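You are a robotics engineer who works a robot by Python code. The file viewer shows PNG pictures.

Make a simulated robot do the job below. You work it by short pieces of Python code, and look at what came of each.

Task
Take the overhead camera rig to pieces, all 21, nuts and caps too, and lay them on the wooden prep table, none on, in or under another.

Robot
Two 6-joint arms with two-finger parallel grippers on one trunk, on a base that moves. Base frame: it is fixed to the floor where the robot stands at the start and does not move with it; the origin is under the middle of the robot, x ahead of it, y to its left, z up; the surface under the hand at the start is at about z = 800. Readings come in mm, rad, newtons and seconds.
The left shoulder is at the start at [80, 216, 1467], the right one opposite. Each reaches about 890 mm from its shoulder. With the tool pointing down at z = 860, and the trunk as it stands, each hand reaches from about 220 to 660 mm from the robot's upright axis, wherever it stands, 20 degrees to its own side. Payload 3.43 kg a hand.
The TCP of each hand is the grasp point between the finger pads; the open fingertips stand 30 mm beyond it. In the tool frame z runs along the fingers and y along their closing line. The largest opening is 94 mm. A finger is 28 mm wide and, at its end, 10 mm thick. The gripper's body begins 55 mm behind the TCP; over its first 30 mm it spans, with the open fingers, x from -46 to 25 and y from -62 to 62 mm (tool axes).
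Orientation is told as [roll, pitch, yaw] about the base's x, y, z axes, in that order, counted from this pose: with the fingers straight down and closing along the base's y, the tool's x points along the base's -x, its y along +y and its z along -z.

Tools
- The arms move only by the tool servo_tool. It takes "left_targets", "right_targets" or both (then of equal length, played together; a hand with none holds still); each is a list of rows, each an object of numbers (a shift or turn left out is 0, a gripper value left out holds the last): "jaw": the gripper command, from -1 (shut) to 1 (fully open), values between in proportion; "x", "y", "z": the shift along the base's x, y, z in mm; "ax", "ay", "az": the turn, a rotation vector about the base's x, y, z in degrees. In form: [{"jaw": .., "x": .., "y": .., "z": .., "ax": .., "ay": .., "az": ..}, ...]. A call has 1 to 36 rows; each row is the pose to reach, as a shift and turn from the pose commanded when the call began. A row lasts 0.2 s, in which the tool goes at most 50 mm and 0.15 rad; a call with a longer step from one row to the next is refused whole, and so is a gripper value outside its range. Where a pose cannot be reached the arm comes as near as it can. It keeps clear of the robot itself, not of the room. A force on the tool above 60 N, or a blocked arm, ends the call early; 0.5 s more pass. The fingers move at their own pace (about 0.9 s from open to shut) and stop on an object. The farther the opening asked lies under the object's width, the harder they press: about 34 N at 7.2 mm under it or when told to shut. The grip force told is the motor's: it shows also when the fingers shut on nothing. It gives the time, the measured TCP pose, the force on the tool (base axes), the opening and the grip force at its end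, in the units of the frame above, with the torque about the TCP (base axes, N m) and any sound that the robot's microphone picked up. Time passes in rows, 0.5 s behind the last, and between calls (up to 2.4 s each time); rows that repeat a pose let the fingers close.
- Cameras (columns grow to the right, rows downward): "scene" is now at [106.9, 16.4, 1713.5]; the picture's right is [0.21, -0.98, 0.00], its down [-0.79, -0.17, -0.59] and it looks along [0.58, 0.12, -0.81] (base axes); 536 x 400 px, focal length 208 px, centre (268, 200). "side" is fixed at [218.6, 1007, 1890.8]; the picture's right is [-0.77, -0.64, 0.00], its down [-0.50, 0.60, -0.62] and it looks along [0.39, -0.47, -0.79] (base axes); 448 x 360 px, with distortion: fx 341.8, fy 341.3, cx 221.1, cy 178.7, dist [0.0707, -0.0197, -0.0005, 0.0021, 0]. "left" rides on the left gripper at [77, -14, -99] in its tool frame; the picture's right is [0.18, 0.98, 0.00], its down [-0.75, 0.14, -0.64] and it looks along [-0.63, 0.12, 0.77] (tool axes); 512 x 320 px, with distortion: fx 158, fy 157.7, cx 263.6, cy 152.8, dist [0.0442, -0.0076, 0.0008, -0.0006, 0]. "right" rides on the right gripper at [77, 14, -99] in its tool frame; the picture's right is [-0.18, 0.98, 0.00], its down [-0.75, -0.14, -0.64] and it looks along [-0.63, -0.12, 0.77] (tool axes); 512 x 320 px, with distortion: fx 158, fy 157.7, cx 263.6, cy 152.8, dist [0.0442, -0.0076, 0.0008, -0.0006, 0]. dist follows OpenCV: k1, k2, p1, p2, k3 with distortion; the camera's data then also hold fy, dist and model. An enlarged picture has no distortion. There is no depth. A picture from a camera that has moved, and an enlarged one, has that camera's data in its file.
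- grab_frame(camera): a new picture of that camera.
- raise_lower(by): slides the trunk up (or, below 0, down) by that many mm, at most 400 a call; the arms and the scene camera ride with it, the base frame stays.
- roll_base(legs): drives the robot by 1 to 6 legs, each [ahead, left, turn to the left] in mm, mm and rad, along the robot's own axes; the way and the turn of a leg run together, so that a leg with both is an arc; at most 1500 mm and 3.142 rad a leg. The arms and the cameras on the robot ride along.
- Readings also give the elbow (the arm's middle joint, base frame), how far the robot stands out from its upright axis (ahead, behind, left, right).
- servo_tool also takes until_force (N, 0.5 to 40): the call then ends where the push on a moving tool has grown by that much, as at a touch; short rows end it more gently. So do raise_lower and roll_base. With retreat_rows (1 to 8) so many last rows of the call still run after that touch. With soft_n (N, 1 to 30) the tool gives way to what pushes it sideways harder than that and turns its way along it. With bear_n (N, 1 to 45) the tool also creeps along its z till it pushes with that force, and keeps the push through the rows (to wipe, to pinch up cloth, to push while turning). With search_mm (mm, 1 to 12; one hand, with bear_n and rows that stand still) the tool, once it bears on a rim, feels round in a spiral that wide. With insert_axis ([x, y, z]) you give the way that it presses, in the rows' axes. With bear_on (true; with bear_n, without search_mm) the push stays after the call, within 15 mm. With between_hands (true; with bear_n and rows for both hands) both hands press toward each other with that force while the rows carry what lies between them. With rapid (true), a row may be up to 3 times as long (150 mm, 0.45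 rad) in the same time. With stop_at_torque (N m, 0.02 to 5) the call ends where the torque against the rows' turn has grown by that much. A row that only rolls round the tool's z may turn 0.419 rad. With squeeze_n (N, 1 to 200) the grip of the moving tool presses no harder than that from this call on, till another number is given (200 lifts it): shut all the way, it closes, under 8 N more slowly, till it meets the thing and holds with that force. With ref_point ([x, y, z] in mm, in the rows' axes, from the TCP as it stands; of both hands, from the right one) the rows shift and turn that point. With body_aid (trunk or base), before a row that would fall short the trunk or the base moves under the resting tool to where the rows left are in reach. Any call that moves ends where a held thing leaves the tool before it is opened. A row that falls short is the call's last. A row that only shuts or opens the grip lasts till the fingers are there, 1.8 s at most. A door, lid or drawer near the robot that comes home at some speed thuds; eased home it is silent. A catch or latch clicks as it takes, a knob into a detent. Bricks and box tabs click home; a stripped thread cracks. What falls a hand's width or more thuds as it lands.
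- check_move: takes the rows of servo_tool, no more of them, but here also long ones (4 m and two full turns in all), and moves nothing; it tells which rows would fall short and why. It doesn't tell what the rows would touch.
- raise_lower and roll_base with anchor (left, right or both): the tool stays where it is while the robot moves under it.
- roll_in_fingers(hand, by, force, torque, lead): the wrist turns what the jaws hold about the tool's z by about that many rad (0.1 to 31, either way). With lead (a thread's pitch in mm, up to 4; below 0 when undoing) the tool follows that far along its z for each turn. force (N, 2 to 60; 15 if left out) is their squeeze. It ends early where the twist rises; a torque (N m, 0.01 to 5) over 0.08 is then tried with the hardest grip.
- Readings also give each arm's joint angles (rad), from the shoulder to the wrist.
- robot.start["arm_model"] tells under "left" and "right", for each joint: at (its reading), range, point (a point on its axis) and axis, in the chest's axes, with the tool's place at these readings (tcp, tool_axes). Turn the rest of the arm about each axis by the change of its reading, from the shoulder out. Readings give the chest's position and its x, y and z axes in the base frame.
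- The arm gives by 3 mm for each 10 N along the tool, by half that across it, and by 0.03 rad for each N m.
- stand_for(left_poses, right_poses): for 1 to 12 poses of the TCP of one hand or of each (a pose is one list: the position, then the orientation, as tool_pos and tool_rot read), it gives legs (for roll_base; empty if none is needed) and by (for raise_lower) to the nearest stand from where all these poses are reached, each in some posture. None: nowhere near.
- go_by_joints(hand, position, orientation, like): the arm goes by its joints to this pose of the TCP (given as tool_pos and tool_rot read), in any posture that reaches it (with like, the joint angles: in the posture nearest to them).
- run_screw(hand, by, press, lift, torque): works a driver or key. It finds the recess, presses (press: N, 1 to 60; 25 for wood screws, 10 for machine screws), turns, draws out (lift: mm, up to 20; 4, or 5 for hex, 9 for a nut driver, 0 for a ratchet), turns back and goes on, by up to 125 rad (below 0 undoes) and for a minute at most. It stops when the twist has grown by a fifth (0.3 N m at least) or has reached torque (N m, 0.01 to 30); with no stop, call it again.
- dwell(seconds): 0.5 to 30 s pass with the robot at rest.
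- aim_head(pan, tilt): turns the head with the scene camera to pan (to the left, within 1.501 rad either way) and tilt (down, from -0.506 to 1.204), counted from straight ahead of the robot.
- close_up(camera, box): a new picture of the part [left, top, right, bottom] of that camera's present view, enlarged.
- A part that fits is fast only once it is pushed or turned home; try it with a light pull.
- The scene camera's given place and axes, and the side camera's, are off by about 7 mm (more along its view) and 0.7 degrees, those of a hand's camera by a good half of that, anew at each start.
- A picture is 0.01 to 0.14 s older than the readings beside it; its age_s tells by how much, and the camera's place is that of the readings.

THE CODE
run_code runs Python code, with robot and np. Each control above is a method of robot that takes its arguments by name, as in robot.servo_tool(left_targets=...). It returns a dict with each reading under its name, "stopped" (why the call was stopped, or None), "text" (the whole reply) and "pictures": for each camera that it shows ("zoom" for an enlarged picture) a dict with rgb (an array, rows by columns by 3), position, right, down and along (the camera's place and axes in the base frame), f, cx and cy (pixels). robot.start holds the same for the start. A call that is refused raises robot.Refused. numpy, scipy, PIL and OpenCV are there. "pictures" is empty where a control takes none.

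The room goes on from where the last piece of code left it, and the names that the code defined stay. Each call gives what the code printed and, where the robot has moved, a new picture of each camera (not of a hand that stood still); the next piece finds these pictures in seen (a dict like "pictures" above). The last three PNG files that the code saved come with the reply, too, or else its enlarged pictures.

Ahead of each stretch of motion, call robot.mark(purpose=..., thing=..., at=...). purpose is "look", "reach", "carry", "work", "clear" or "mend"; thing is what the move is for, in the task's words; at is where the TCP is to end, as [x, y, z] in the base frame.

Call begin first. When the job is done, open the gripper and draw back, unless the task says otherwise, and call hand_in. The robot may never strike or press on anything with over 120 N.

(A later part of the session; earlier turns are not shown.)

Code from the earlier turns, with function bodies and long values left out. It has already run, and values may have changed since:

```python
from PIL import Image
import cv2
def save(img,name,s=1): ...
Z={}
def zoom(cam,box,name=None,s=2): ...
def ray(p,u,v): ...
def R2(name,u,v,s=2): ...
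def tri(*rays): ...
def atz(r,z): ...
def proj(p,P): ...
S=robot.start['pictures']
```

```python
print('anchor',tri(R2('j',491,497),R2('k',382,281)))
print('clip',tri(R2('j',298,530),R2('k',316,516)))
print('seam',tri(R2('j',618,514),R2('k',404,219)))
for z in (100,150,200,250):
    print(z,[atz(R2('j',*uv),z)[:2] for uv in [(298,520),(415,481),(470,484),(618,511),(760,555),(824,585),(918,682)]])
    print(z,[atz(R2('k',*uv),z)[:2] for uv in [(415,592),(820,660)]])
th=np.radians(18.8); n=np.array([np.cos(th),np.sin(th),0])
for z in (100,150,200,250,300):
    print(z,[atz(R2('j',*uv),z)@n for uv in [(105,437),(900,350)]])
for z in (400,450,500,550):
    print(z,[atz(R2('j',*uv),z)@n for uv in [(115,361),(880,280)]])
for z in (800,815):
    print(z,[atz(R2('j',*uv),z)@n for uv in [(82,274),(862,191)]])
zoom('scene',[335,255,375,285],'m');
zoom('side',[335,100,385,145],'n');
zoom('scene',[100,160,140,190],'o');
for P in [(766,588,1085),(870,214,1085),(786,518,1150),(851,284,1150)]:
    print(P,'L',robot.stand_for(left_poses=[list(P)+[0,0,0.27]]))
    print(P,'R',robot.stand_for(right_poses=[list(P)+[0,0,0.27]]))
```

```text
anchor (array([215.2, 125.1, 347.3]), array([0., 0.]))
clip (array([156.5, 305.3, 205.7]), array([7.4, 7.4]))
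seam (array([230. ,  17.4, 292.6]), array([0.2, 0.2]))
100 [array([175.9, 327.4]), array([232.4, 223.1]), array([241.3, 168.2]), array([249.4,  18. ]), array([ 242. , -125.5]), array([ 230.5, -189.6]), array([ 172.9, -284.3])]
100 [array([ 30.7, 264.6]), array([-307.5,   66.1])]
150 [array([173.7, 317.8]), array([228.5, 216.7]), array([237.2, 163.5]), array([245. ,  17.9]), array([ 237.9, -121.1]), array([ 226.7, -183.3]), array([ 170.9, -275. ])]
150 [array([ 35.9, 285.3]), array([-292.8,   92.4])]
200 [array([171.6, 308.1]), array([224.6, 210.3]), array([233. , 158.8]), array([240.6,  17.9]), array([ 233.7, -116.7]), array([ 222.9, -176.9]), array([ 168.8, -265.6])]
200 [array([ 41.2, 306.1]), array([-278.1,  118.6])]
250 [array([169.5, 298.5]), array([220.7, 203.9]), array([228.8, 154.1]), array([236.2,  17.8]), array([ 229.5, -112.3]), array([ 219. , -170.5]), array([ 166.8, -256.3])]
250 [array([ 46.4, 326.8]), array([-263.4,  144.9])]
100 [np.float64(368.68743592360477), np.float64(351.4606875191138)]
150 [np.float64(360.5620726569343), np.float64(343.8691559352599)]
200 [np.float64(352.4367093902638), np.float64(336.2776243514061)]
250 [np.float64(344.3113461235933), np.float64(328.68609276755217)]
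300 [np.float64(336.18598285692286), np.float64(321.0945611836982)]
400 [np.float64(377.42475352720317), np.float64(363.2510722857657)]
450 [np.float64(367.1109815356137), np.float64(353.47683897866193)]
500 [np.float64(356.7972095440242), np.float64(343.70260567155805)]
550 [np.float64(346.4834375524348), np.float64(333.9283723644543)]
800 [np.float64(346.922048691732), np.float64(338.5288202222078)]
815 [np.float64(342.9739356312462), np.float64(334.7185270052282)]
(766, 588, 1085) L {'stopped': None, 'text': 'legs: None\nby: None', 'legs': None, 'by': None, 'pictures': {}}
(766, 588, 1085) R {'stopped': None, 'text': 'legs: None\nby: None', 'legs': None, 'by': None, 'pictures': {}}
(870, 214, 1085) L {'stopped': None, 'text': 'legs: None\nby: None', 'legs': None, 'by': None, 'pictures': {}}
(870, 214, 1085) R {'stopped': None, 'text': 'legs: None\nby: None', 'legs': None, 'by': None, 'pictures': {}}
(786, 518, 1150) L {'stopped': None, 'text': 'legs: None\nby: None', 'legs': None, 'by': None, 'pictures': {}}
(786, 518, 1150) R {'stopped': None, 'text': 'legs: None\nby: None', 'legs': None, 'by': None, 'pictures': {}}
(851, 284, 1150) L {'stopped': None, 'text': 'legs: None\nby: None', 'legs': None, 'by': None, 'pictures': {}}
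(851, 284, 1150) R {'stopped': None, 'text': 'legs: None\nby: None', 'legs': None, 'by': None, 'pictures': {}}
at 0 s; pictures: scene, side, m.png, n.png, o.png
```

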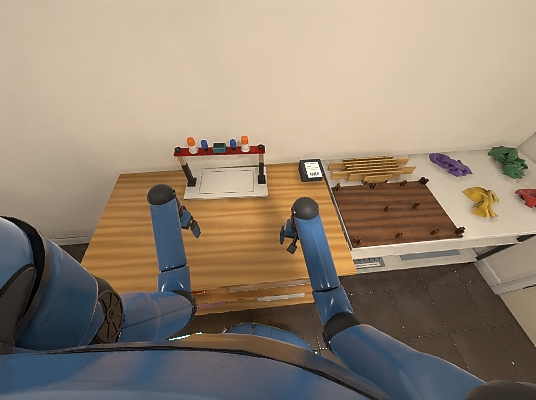

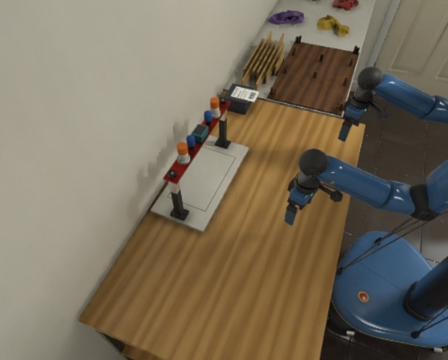

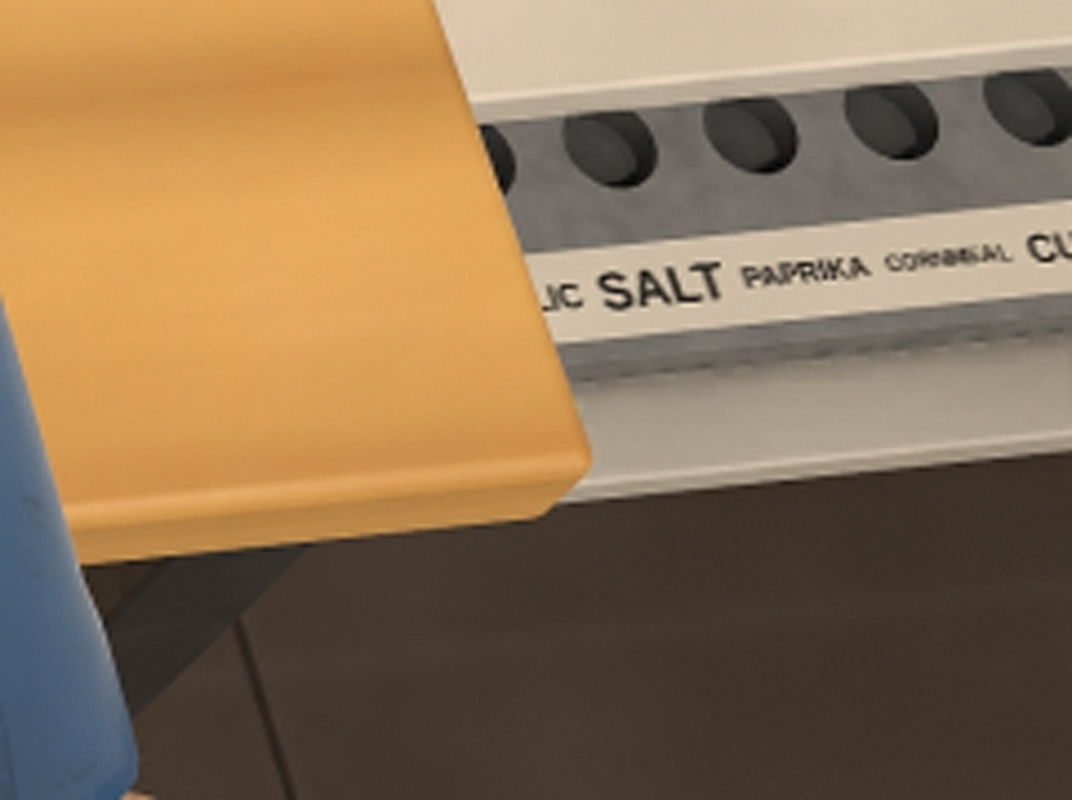

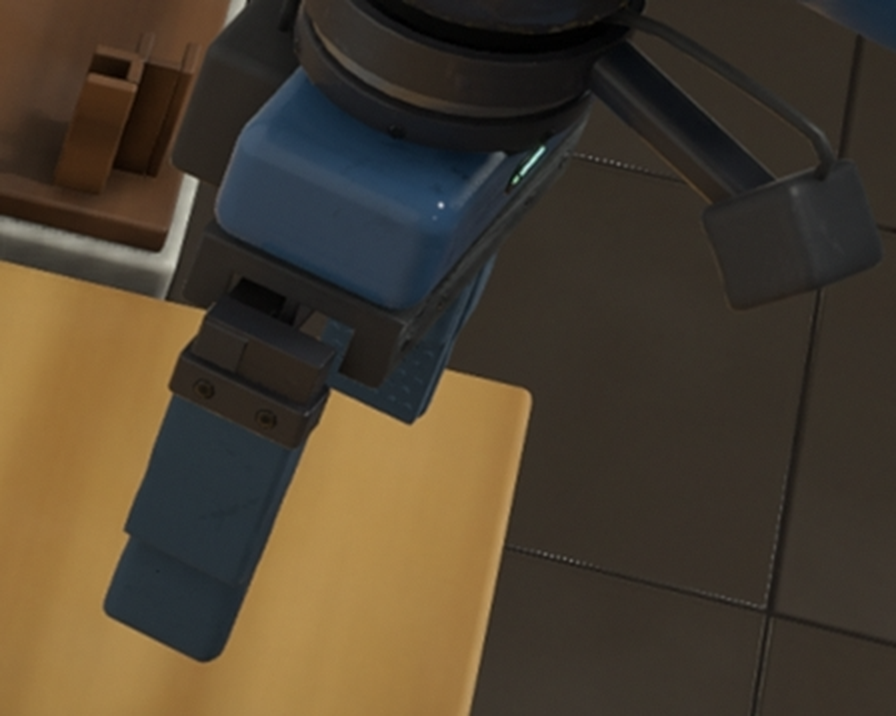

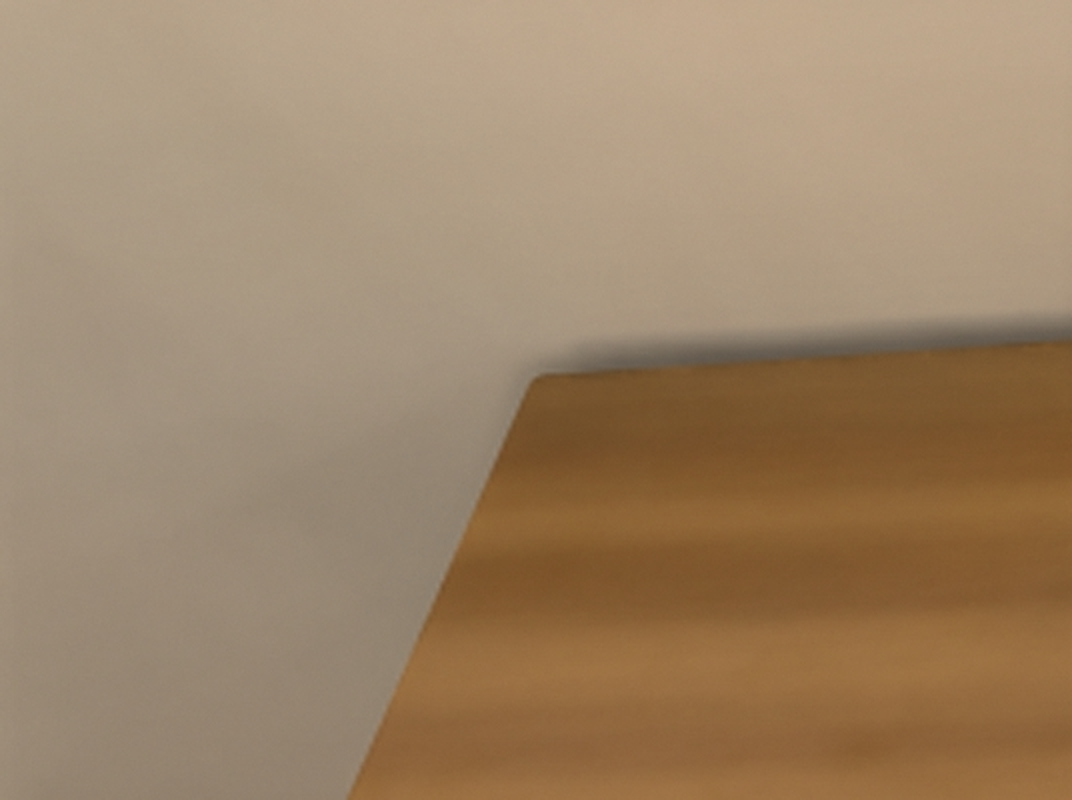

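```python
from scipy.spatial.transform import Rotation as Rot, Slerp
from scipy.optimize import least_squares
print('FR',tri(R2('m',590,456),R2('n',529,391)))
print('BL',tri(R2('o',535,376),R2('l',140,408)))
AM=robot.start['arm_model']
def fk(h,q):
    m=AM[h]; R=np.eye(3); t=np.zeros(3); pts=[]
    for i in range(7):
        a=np.array(m['axis'][i]); p=np.array(m['point'][i])
        pts.append(R@p+t)
        if np.linalg.norm(a)<.5: continue
        Ri=Rot.from_rotvec(a/np.linalg.norm(a)*(q[i]-m['at'][i])).as_matrix()
        t=t+R@(p-Ri@p); R=R@Ri
    return R@np.array(m['tcp'])+t, R@np.array(m['tool_axes']).T, pts
R0=np.diag([-1.,1,-1])
def Rtool(rpy): return Rot.from_euler('xyz',rpy).as_matrix()@R0
def rpy_of(R): return Rot.from_matrix(R@R0).as_euler('xyz')
def ik(h,P,R,q0=None):
    m=AM[h]; idx=[0,1,3,4,5,6]; rg=np.array(m['range'])[idx]
    q0=np.array(m['at'] if q0 is None else q0,float)
    def f(x):
        q=np.zeros(7); q[idx]=x; p,r,_=fk(h,q)
        return np.r_[p-P,300*Rot.from_matrix(r@R.T).as_rotvec()]
    s=least_squares(f,np.clip(q0[idx],rg[:,0]+1e-3,rg[:,1]-1e-3),bounds=(rg[:,0],rg[:,1]),max_nfev=60)
    q=np.zeros(7); q[idx]=s.x
    return q,np.linalg.norm(s.fun)
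for cz in (1508,1466):
  for tilt in (0,25,40):
    print('chest',cz,'tilt',tilt)
    for z in (840,880,950,1060,1110,1150,1190):
        ok=[x for x in range(260,900,20) if ik('left',np.array([x,195,z-cz]),Rtool([0,-np.radians(tilt),0]))[1]<0.5]
        print('  ',z,(ok[0],ok[-1]) if ok else None)
```

```text
FR (array([ 459.7, -299.4,  810. ]), array([0.7, 0.7]))
BL (array([ 747.8, 1040.5,  817.2]), array([4.7, 4.7]))
chest 1508 tilt 0
   840 (260, 580)
   880 (260, 600)
   950 (260, 660)
   1060 (260, 700)
   1110 (600, 720)
   1150 (660, 740)
   1190 (680, 740)
chest 1508 tilt 25
   840 (260, 640)
   880 (260, 680)
   950 (260, 740)
   1060 (260, 780)
   1110 (340, 800)
   1150 (380, 820)
   1190 (500, 820)
chest 1508 tilt 40
   840 (260, 660)
   880 (260, 700)
   950 (260, 760)
   1060 (260, 820)
   1110 (340, 840)
   1150 (400, 860)
   1190 (440, 860)
chest 1466 tilt 0
   840 (260, 600)
   880 (260, 640)
   950 (260, 680)
   1060 (600, 720)
   1110 (660, 740)
   1150 (680, 740)
   1190 (720, 760)
chest 1466 tilt 25
   840 (260, 680)
   880 (260, 720)
   950 (260, 760)
   1060 (320, 800)
   1110 (380, 820)
   1150 (500, 820)
   1190 (600, 840)
chest 1466 tilt 40
   840 (260, 700)
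   880 (260, 740)
   950 (260, 780)
   1060 (320, 840)
   1110 (400, 860)
   1150 (440, 860)
   1190 (460, 880)
at 0 s; pictures: none, as the robot has not moved
```

```python
zoom('scene',[268,218,318,258],'p');
zoom('side',[275,170,355,235],'q');
zoom('right',[140,80,420,230],'r');
```

```text
at 0 s; pictures: p.png, q.png, r.png
```

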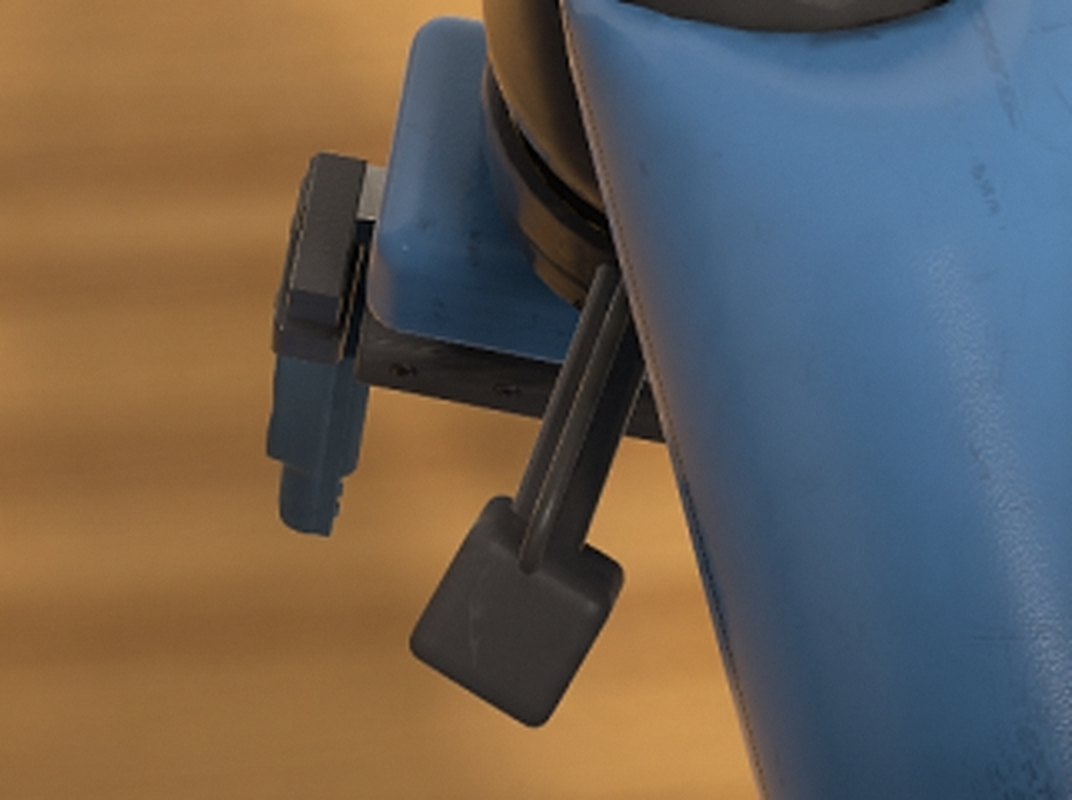

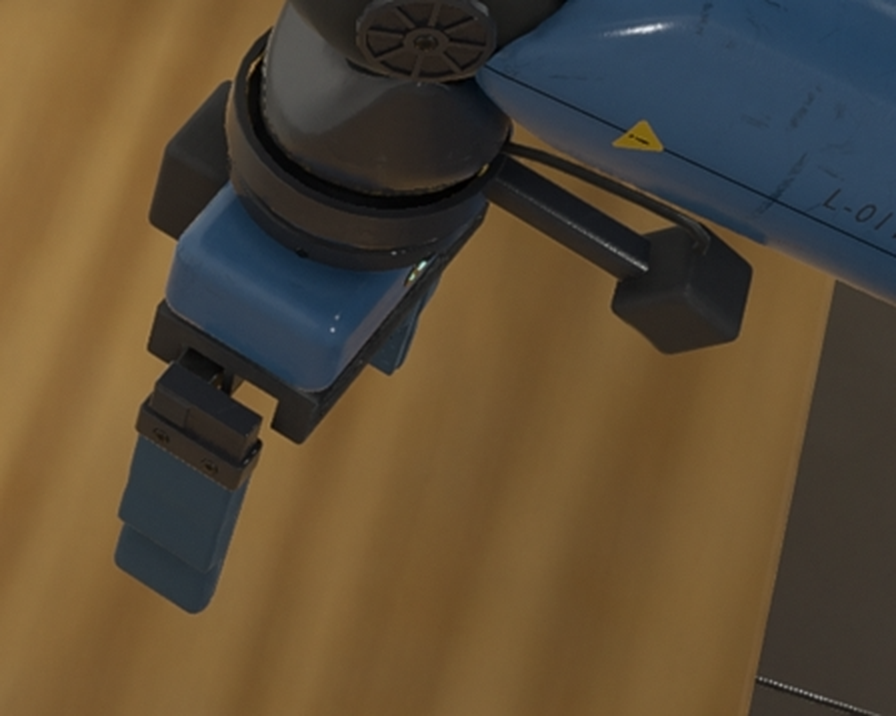

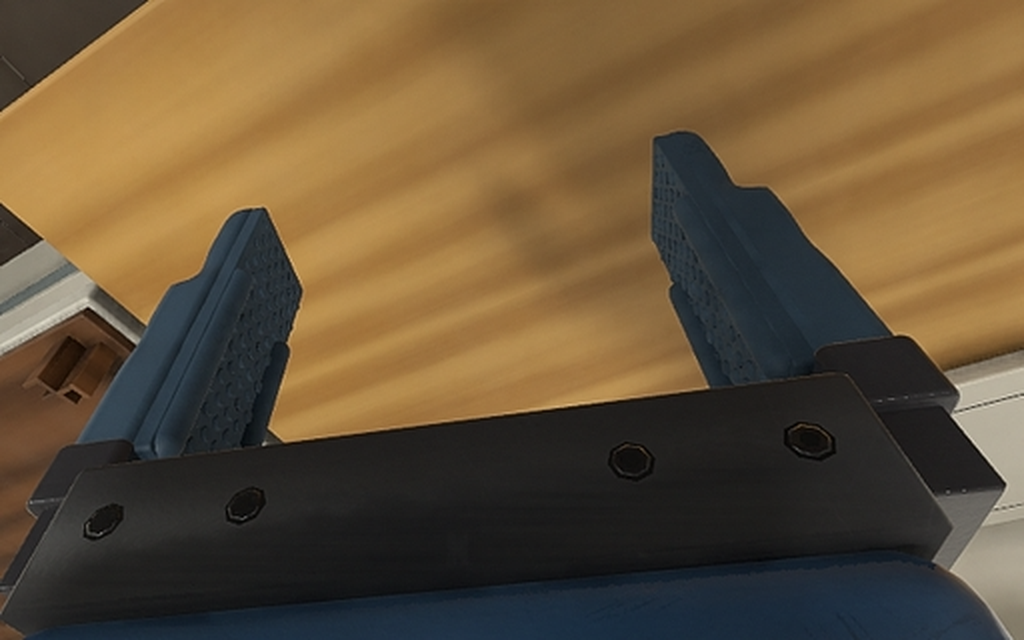

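```python
ST=dict(robot.start)
def pose(h,st=None):
    st=st or ST
    return np.array(st[h+'_tool_pos'],float),Rtool(st[h+'_tool_rot'])
def totool(h,P,st=None):
    p,R=pose(h,st); return R.T@(P-p)
def raytool(h,r,st=None):
    p,R=pose(h,st); return R.T@(r[0]-p),R.T@r[1]
def atax(r,i,v):
    o,d=r; return o+d*(v-o[i])/d[i]
for nm,uv in dict(tipA=(264,208),tipA_out=(228,218),ridgeA=(250,272),ridgeA0=(236,268),stepA=(171,287),tipB=(653,139),tipB_out=(700,136),stepB=(768,188),ridgeB=(675,205)).items():
    print(nm,atax(raytool('right',R2('r',*uv)),0,14))
for nm,uv in dict(tipA=(302,290),ridgeA=(289,347),ridgeA0=(276,343),tipB=(652,236),ridgeB=(670,286)).items():
    print(nm,'far',atax(raytool('right',R2('r',*uv)),0,-14))
P,e=tri(R2('p',529,566),R2('n',826,174));print('cable end',totool('right',P),e)
P,e=tri(R2('p',412,652),R2('n',818,288));print('cam corner',totool('right',P),e)
P,e=tri(R2('p',357,378),R2('n',379,386));print('rail corner',totool('right',P),e)
print('rail corner by hand cam',atax(raytool('right',R2('r',848,374)),2,-55),atax(raytool('right',R2('r',78,470)),2,-55))
def draw(p,pts,name,s=2,lines=(),col=(255,0,0)):
    im=cv2.resize(np.ascontiguousarray(p['rgb']).astype(np.uint8),None,fx=s,fy=s,interpolation=cv2.INTER_CUBIC)
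    f=lambda P: tuple(int(round(a*16)) for a in np.clip((proj(p,P)+.5)*s-.5,-1e4,1e4))
    for P in pts: cv2.circle(im,f(P),40,col,-1,cv2.LINE_AA,4)
    for L in lines:
        for a,b in zip(L[:-1],L[1:]): cv2.line(im,f(a),f(b),(0,255,0),1,cv2.LINE_AA,4)
    Image.fromarray(im).save(name)
def fingers(h,st=None):
    st=st or ST; p,R=pose(h,st); w=st[h+'_gripper_width']/2
    return [[p+R@np.array([x,s*y,30]) for x,y in [(14,w),(14,w+10),(-14,w+10),(-14,w),(14,w)]] for s in (1,-1)]
draw(Z['p'],[],'p.png',lines=fingers('right'));draw(Z['n'],[],'n.png',lines=fingers('right'));draw(Z['r'],[],'r.png',lines=fingers('right'))
```

```text
tipA [ 14.  -44.1  25.3]
tipA_out [ 14.  -52.7  23.3]
ridgeA [ 14.  -40.1  -1.6]
ridgeA0 [ 14.  -43.9   0.8]
stepA [ 14.  -57.   -2.6]
tipB [14.  46.9 26.8]
tipB_out [14.  56.3 24.5]
stepB [14.  60.8 -0.6]
ridgeB [14.  43.9 -1.4]
tipA far [-14.  -45.6  29.3]
ridgeA far [-14.  -44.1   6.3]
ridgeA0 far [-14.  -48.    8.5]
tipB far [-14.   48.2  29.8]
ridgeB far [-14.   47.1   9. ]
cable end [  90.7   27.4 -139.2] [0.2 0.2]
cam corner [ 101.1   42.1 -124.2] [0.3 0.3]
rail corner [ 30.1  58.6 -66.7] [0.4 0.4]
rail corner by hand cam [ 23.9  46.5 -55. ] [ 23.2 -44.1 -55. ]
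at 0 s; pictures: p.png, n.png, r.png
```

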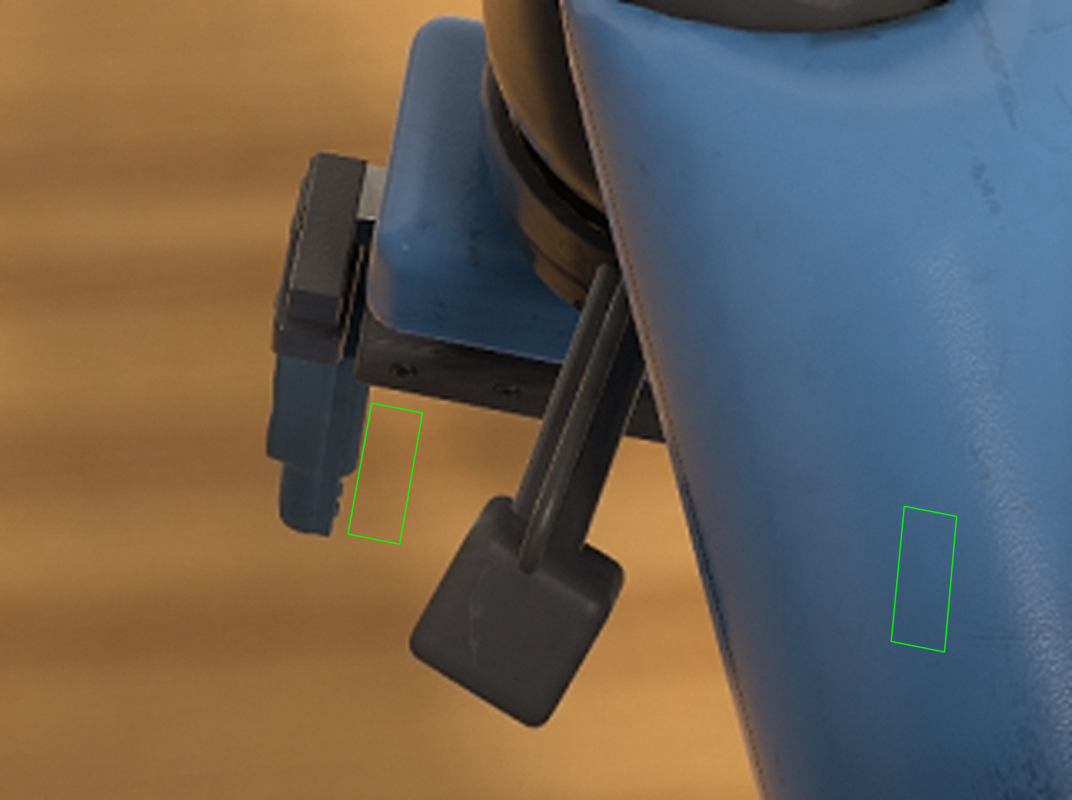

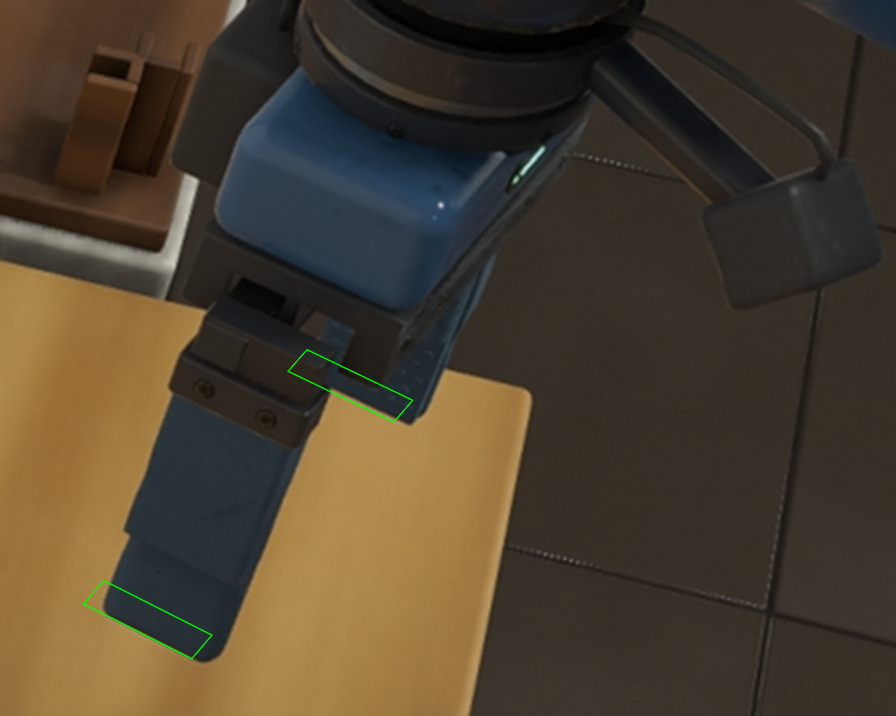

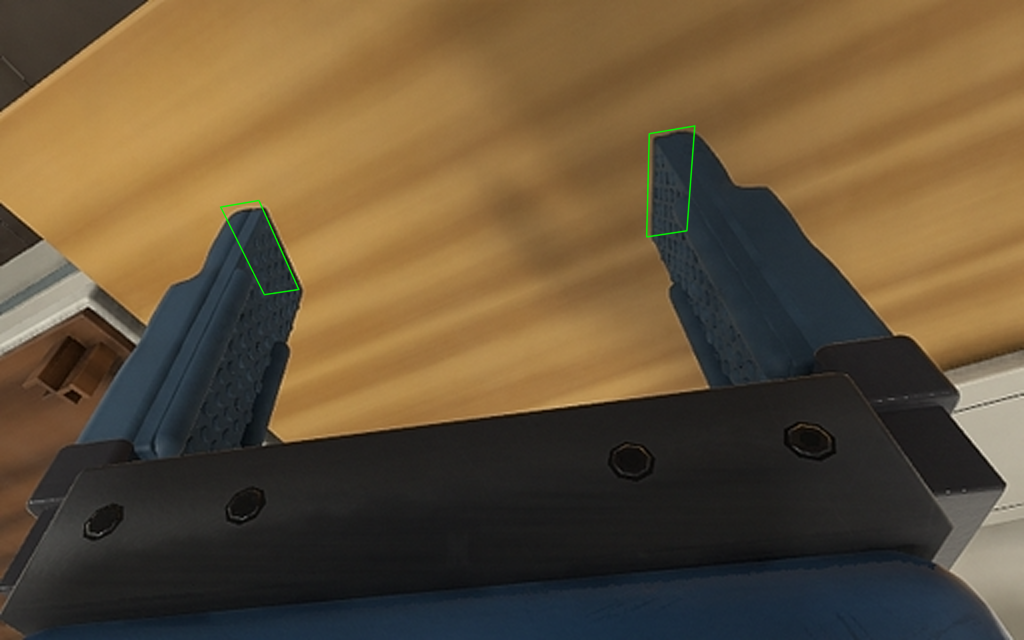

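```python
ST0=dict(ST); Z0=dict(Z)
def upd(r,show=True):
    for k,v in r.items():
        if k not in('pictures',): ST[k]=v
    if show: print(r['text'])
    return r
th=np.radians(18.3); n=np.array([np.cos(th),np.sin(th),0]); tt=np.array([-np.sin(th),np.cos(th),0])
D=68*n+100*tt
v=Rot.from_euler('z',-th/2).apply(D)/(np.sin(th/2)/(th/2))
robot.mark(purpose='reach',thing='overhead camera rig',at=[772,572,880])
r=upd(robot.roll_base(legs=[[float(v[0]),float(v[1]),float(th)]]))
```

```text
t: 2.0
left_tool_pos: [302.0, 623.9, 999.6]
left_tool_rot: [0.0, -0.001, 0.318]
left_wrist_force: [0.2, 0.0, 0.2]
left_wrist_torque: [-0.07, -0.03, -0.02]
left_gripper_width: 93.8
left_grip_force: 0.2
left_joint angles: [0.499, 0.106, 0.0, 1.88, 0.0, -1.988, -0.499]
left_elbow: [94.5, 399.6, 1109.9]
right_tool_pos: [478.4, 232.4, 1000.0]
right_tool_rot: [-0.002, 0.0, 0.32]
right_wrist_force: [0.0, -0.3, -0.6]
right_wrist_torque: [-0.03, 0.0, 0.01]
right_gripper_width: 93.6
right_grip_force: 0.1
right_joint angles: [-0.457, 0.218, 0.0, 1.733, 0.0, -1.953, 0.457]
right_elbow: [256.9, 17.5, 1121.5]
trunk travel left (down, up): [-798.0, 42.0]
robot x, y, heading: [30.7, 116.2, 0.32]
stands out: [511.0, 393.0, 461.0, 373.0]
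chest position: [32.9, 116.8, 1466.2]
chest axes: [[0.9494, 0.314, -0.0003], [-0.314, 0.9494, -0.0012], [-0.0001, 0.0012, 1.0]]
head pan, tilt: [0.209, 0.939]
at 2 s; pictures: scene, right, left, side
```

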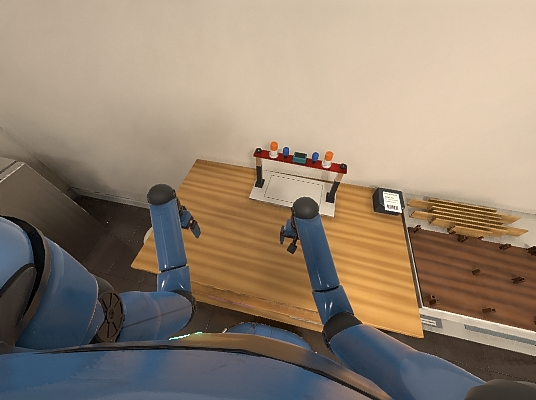

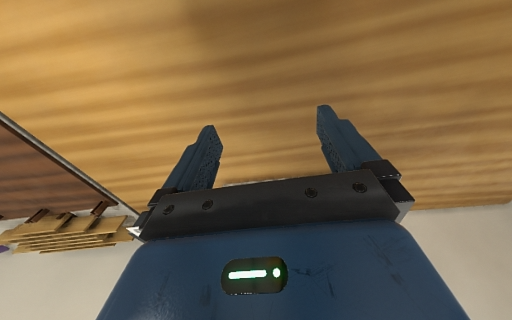

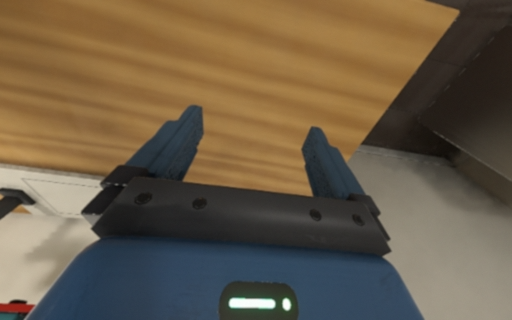

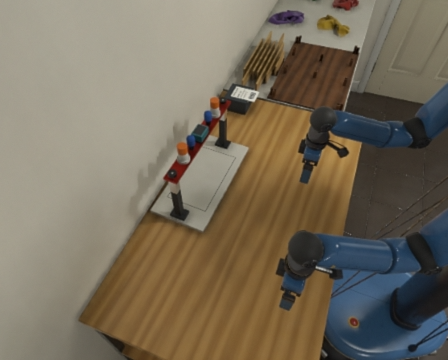

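```python
O=np.array([32.9,116.8,0]); TH=0.3195; RW=Rot.from_euler('z',TH).as_matrix()
def W(x,y,z): return O+RW@np.array([x,y,z],float)
def toW(P): return RW.T@(np.array(P,float)-O)
ZS={k:ST0 for k in Z}; ZC={}
for k in Z: ZC[k]='scene' if k in 'abcghjmop' else ('right' if k=='r' else 'side')
def zoom(cam,box,name=None,s=2):
    r=robot.close_up(camera=cam,box=[int(round(b)) for b in box]); z=r['pictures']['zoom']
    if name:
        Z[name]=z; ZS[name]=dict(ST); ZC[name]=cam; save(z['rgb'],name+'.png',s)
    return z
zoom('scene',[243,138,333,206],'a1');zoom('scene',[290,145,370,220],'b1');zoom('side',[265,245,345,315],'c1');
```

```text
at 2 s; pictures: a1.png, b1.png, c1.png
```

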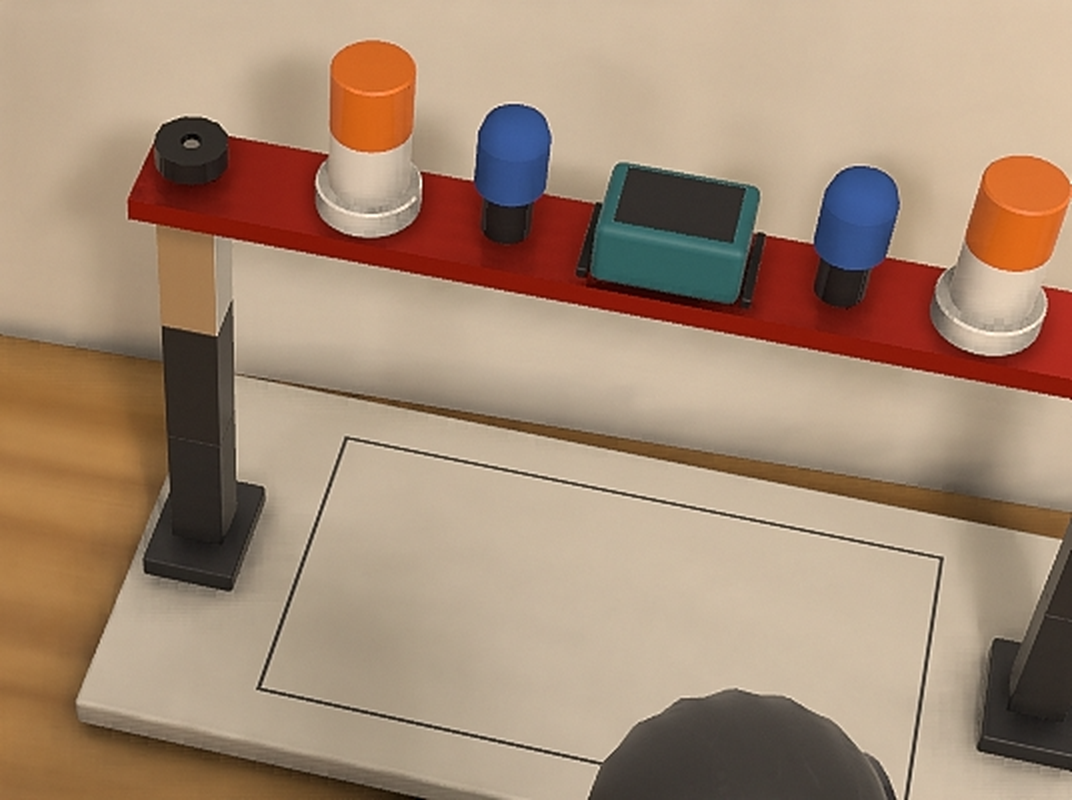

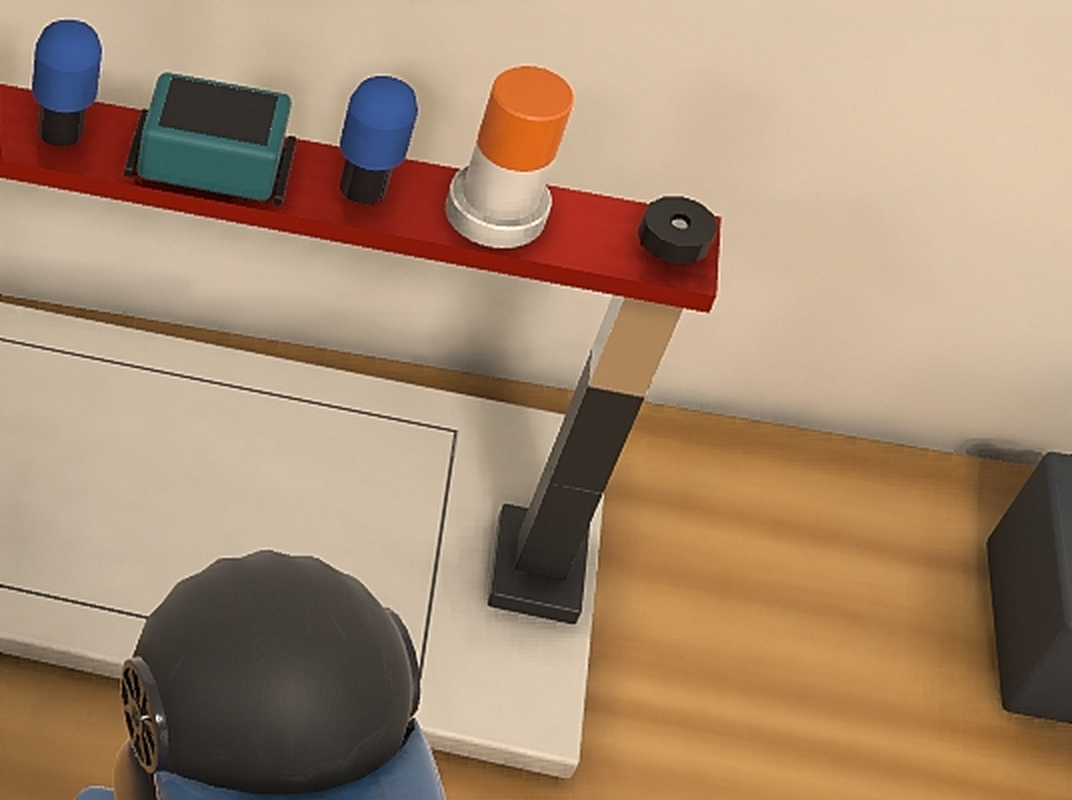

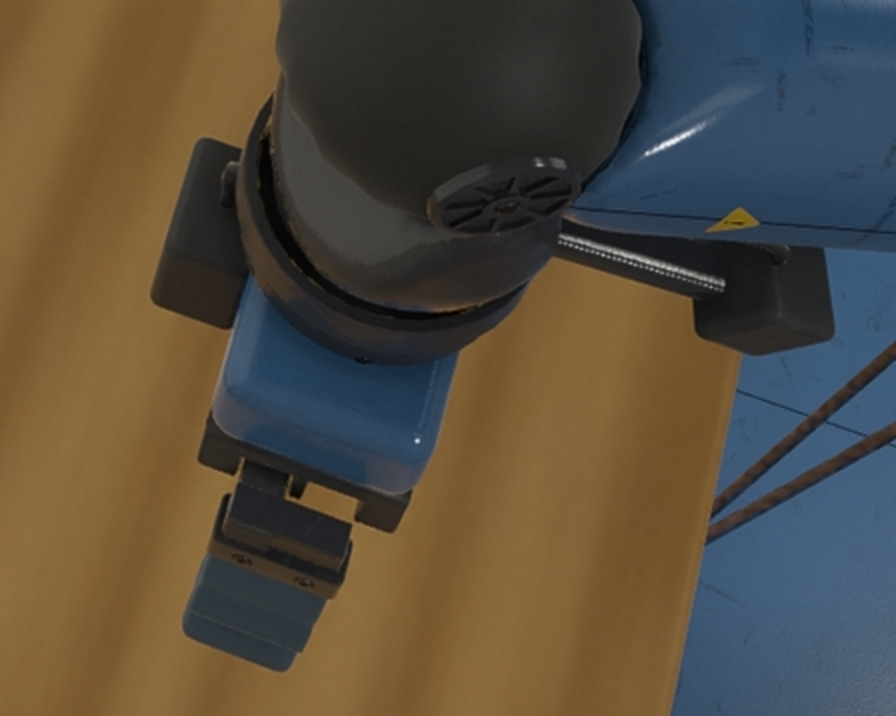

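```python
def Rw(tilt=0,yaw=0,roll=0):
    # tilt forward (deg), yaw of the tilt plane in W (deg), roll about the fingers (deg, ccw seen from behind the hand)
    return (Rot.from_euler('z',TH+np.radians(yaw))*Rot.from_euler('y',-np.radians(tilt))*Rot.from_euler('z',np.radians(roll))).as_matrix()@R0
def J(w): return float(np.clip(w/47.-1,-1,1))
JAW={'left':94.,'right':94.}
def path(h,wps,v=42,w=0.125,blend=35,n=None,start=None):
    """wps: list of (P,R,width or None); returns list of (P,R,width)"""
    p0,r0=start if start is not None else pose(h)
    Ps=[p0];Rs=[r0];Js=[JAW[h]]
    for wp in wps:
        Ps.append(Ps[-1] if wp[0] is None else np.array(wp[0],float)); Rs.append(Rs[-1] if wp[1] is None else wp[1]); Js.append(Js[-1] if len(wp)<3 or wp[2] is None else wp[2])
    Ps=np.array(Ps); RR=Rot.from_matrix(np.array(Rs))
    L=[max(np.linalg.norm(Ps[i+1]-Ps[i]),(RR[i+1]*RR[i].inv()).magnitude()*v/w,1e-3) for i in range(len(wps))]
    s=np.r_[0,np.cumsum(L)]; sl=Slerp(s,RR)
    def lin(u): return np.array([np.interp(u,s,Ps[:,k]) for k in range(3)])
    bl=blend if np.ndim(blend) else [blend]*len(wps)
    def at(u):
        for i in range(1,len(s)-1):
            b=min(bl[i-1],L[i-1]/2,L[i]/2)
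            if abs(u-s[i])<b:
                t=(u-s[i]+b)/(2*b)
                ra=(sl(s[i]-b)*RR[i].inv()).as_rotvec(); rb=(sl(s[i]+b)*RR[i].inv()).as_rotvec()
                return (1-t)**2*lin(s[i]-b)+2*t*(1-t)*Ps[i]+t*t*lin(s[i]+b),(Rot.from_rotvec((1-t)**2*ra+t*t*rb)*RR[i]).as_matrix()
        return lin(u),sl(min(u,s[-1])).as_matrix()
    def prof(N):
        k=np.arange(N); return np.minimum(1,np.minimum((k+1)/2.2,(N-k)/2.6))
    N=1
    while s[-1]*prof(N).max()/prof(N).sum()>v*prof(N).max(): N+=1
    if n: N=max(N,n)
    us=np.cumsum(prof(N))/prof(N).sum()*s[-1]
    return [(*at(u),Js[min(np.searchsorted(s,u-1e-6),len(Js)-1)]) for u in us]
def rows_of(h,pl,ref=None):
    p0,r0=ref if ref is not None else pose(h); out=[]
    for P,R,wd in pl:
        d=P-p0; a=np.degrees(Rot.from_matrix(R@r0.T).as_rotvec())
        out.append(dict(x=float(d[0]),y=float(d[1]),z=float(d[2]),ax=float(a[0]),ay=float(a[1]),az=float(a[2]),jaw=J(wd)))
    return out
def status(hs=('left','right'),r=None):
    for h in hs:
        p,R=pose(h); e=Rot.from_matrix(RW.T@R@R0).as_euler('xyz',degrees=True)
        print(f"{h} W{toW(p)} rpy{e} F{RW.T@np.array(ST[h+'_wrist_force'])} T{np.round(RW.T@np.array(ST[h+'_wrist_torque']),2).tolist()} w{ST[h+'_gripper_width']} g{ST[h+'_grip_force']} chest{ST['chest position'][2]} t{ST['t']}")
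    if r is not None:
        known=('t:','left_','right_','trunk travel','robot x','stands out','chest ','head pan','at ')
        ex=[l for l in r['text'].split('\n') if not l.startswith(known)]
        if r['stopped'] or ex: print('  STOP:',r['stopped'],ex)
def plans(left=None,right=None,**kw):
    d={h:w for h,w in (('left',left),('right',right)) if w}
    pl={h:path(h,w,**kw) for h,w in d.items()}
    N=max(len(p) for p in pl.values()); kw['n']=N
    return {h:path(h,w,**kw) for h,w in d.items()}
def play(pl,check=False,quiet=False,**opt):
    N=max(len(p) for p in pl.values()); pl={h:p+[p[-1]]*(N-len(p)) for h,p in pl.items()}
    if check:
        k=int(np.ceil(N/35)); idx=list(range(N-1,-1,-k))[::-1]
        r=robot.check_move(**{h+'_targets':rows_of(h,[p[i] for i in idx]) for h,p in pl.items()}); print(N,'rows:',r['text']); return r
    ref={h:pose(h) for h in pl}
    for i in range(0,N,36):
        r=robot.servo_tool(**{h+'_targets':rows_of(h,p[i:i+36],ref[h]) for h,p in pl.items()},**opt); upd(r,False)
        for h,p in pl.items(): ref[h]=p[min(i+35,N-1)][:2]; JAW[h]=p[min(i+35,N-1)][2]
        if r['stopped']: break
    if not quiet or r['stopped']: status(list(pl),r)
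    return r
def go(left=None,right=None,v=42,w=0.125,blend=35,n=None,check=False,**opt):
    return play(plans(left,right,v=v,w=w,blend=blend,n=n),check=check,**opt)
def mark(purpose,thing,at): robot.mark(purpose=purpose,thing=thing,at=[round(float(a),1) for a in at])
pL=toW([772,572,880]); pR=toW([876,199,880]); print(pL,pR)
yawr=-2.7; Rg=Rw(55,yawr); fw=Rot.from_euler('z',TH+np.radians(yawr)).apply([1,0,0])
preL=W(*pL)-85*fw+[0,0,135]; preR=W(*pR)-85*fw+[0,0,135]
go([(preL,Rg,60)],[(preR,Rg,60)],check=True)
def reach(h,P,R,cz=None,q0=None):
    cz=cz or ST['chest position'][2]
    q,e=ik(h,toW(P)-[0,0,cz],RW.T@R,q0); return np.round(q,2).tolist(),round(e,1)
for cz in (1360,1336,1320):
    print(cz,reach('left',W(*pL)-10*fw+[0,0,5],Rg,cz),reach('left',W(675,194,885),Rg,cz))
```

```text
[844.7 200.  880. ] [ 826.3 -186.8  880. ]
11 rows: every row is in reach
1360 ([-0.01, 0.92, 0.0, 0.22, 0.16, -0.18, -0.18], np.float64(3.6)) ([-0.03, 0.2, 0.0, 1.46, 0.02, -0.7, -0.02], np.float64(0.0))
1336 ([-0.01, 0.8, 0.0, 0.54, 0.08, -0.38, -0.09], np.float64(0.0)) ([-0.03, 0.2, 0.0, 1.53, 0.02, -0.77, -0.02], np.float64(0.0))
1320 ([-0.01, 0.77, 0.0, 0.66, 0.06, -0.47, -0.08], np.float64(0.0)) ([-0.03, 0.2, 0.0, 1.58, 0.02, -0.82, -0.02], np.float64(0.0))
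at 2 s; pictures: scene, side
```

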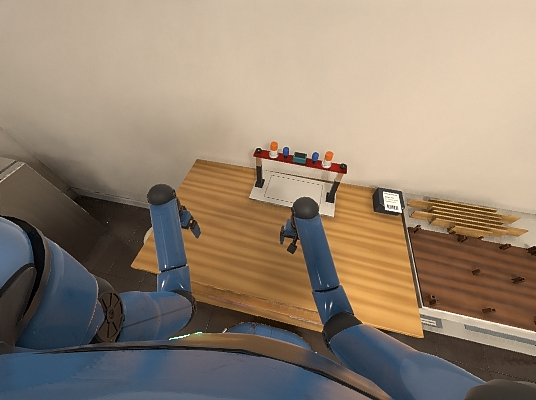

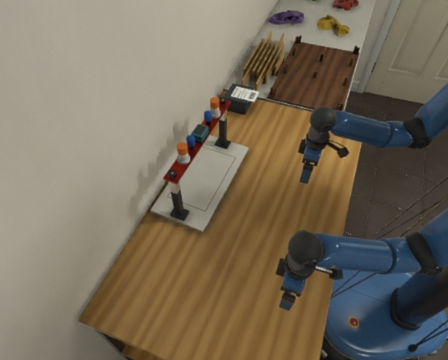

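```python
mark('reach','overhead camera rig posts',W(*pL))
go([(preL,Rg,60)],[(preR,Rg,60)])
zoom('left',[100,0,420,200],'l2');zoom('right',[100,0,420,200],'r2');
```

```text
left W[ 757.   202.9 1015.1] rpy[ -0.3 -54.7  -2.4] F[-0.2 -0.6  0.1] T[0.0, 0.0, 0.02] w60.1 g0.1 chest1466.3 t5.2
right W[ 741.6 -185.  1011.7] rpy[ -0.2 -54.9  -2.3] F[-0.2 -0.  -1. ] T[0.01, -0.0, 0.02] w60.1 g0.1 chest1466.3 t5.2
  STOP: None ["left joints allow a turn about the tool's z of: [2.967, -2.967]", "right joints allow a turn about the tool's z of: [2.793, -3.142]"]
at 5 s; pictures: scene, right, left, side, l2.png, r2.png
```

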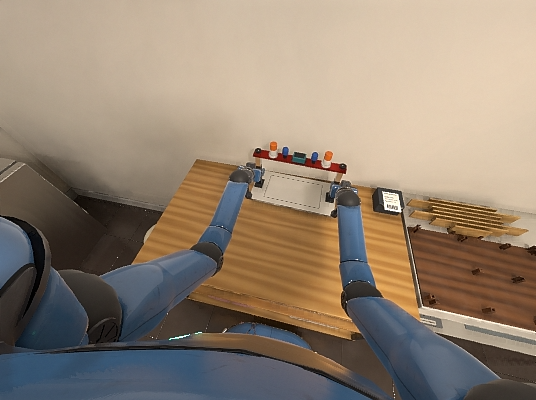

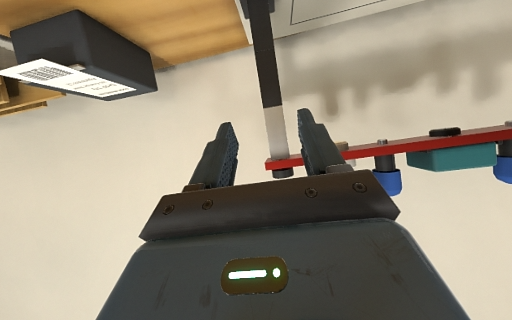

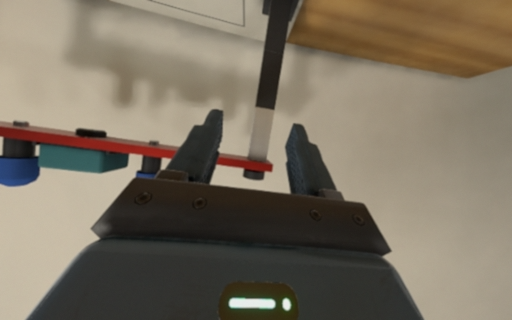

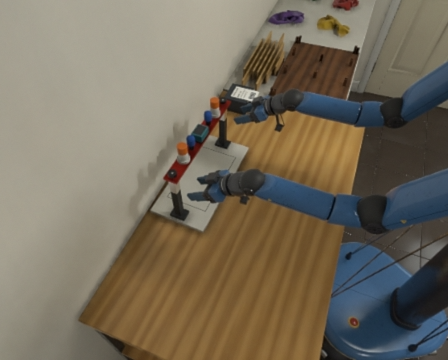

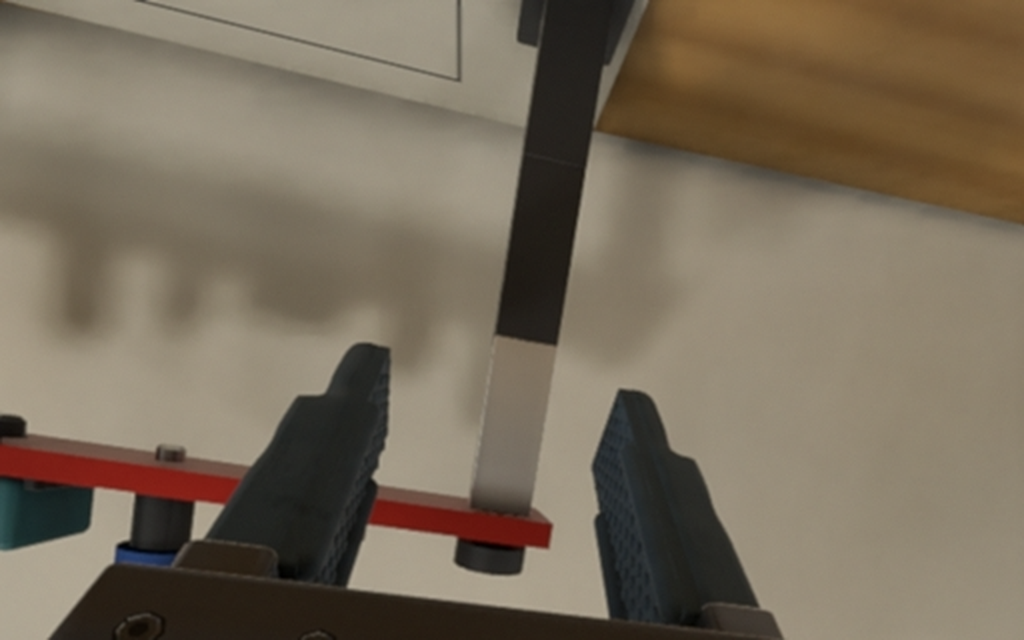

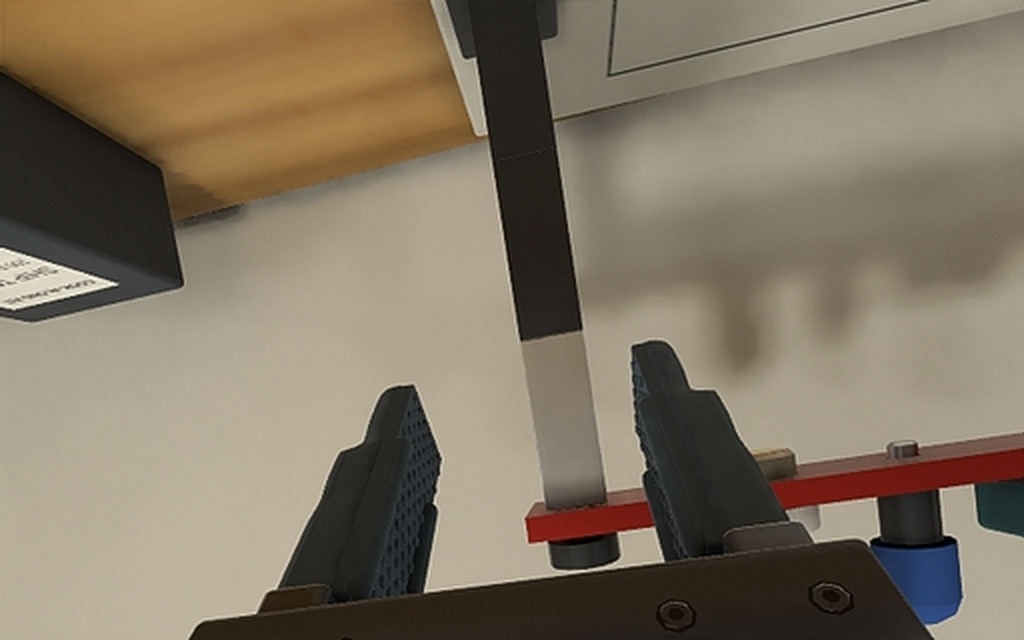

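```python
zoom('right',[352,105,512,205],'r3');zoom('left',[0,100,160,200],'l3');zoom('right',[320,125,420,200],'r4');
```

```text
at 5 s; pictures: r3.png, l3.png, r4.png
```

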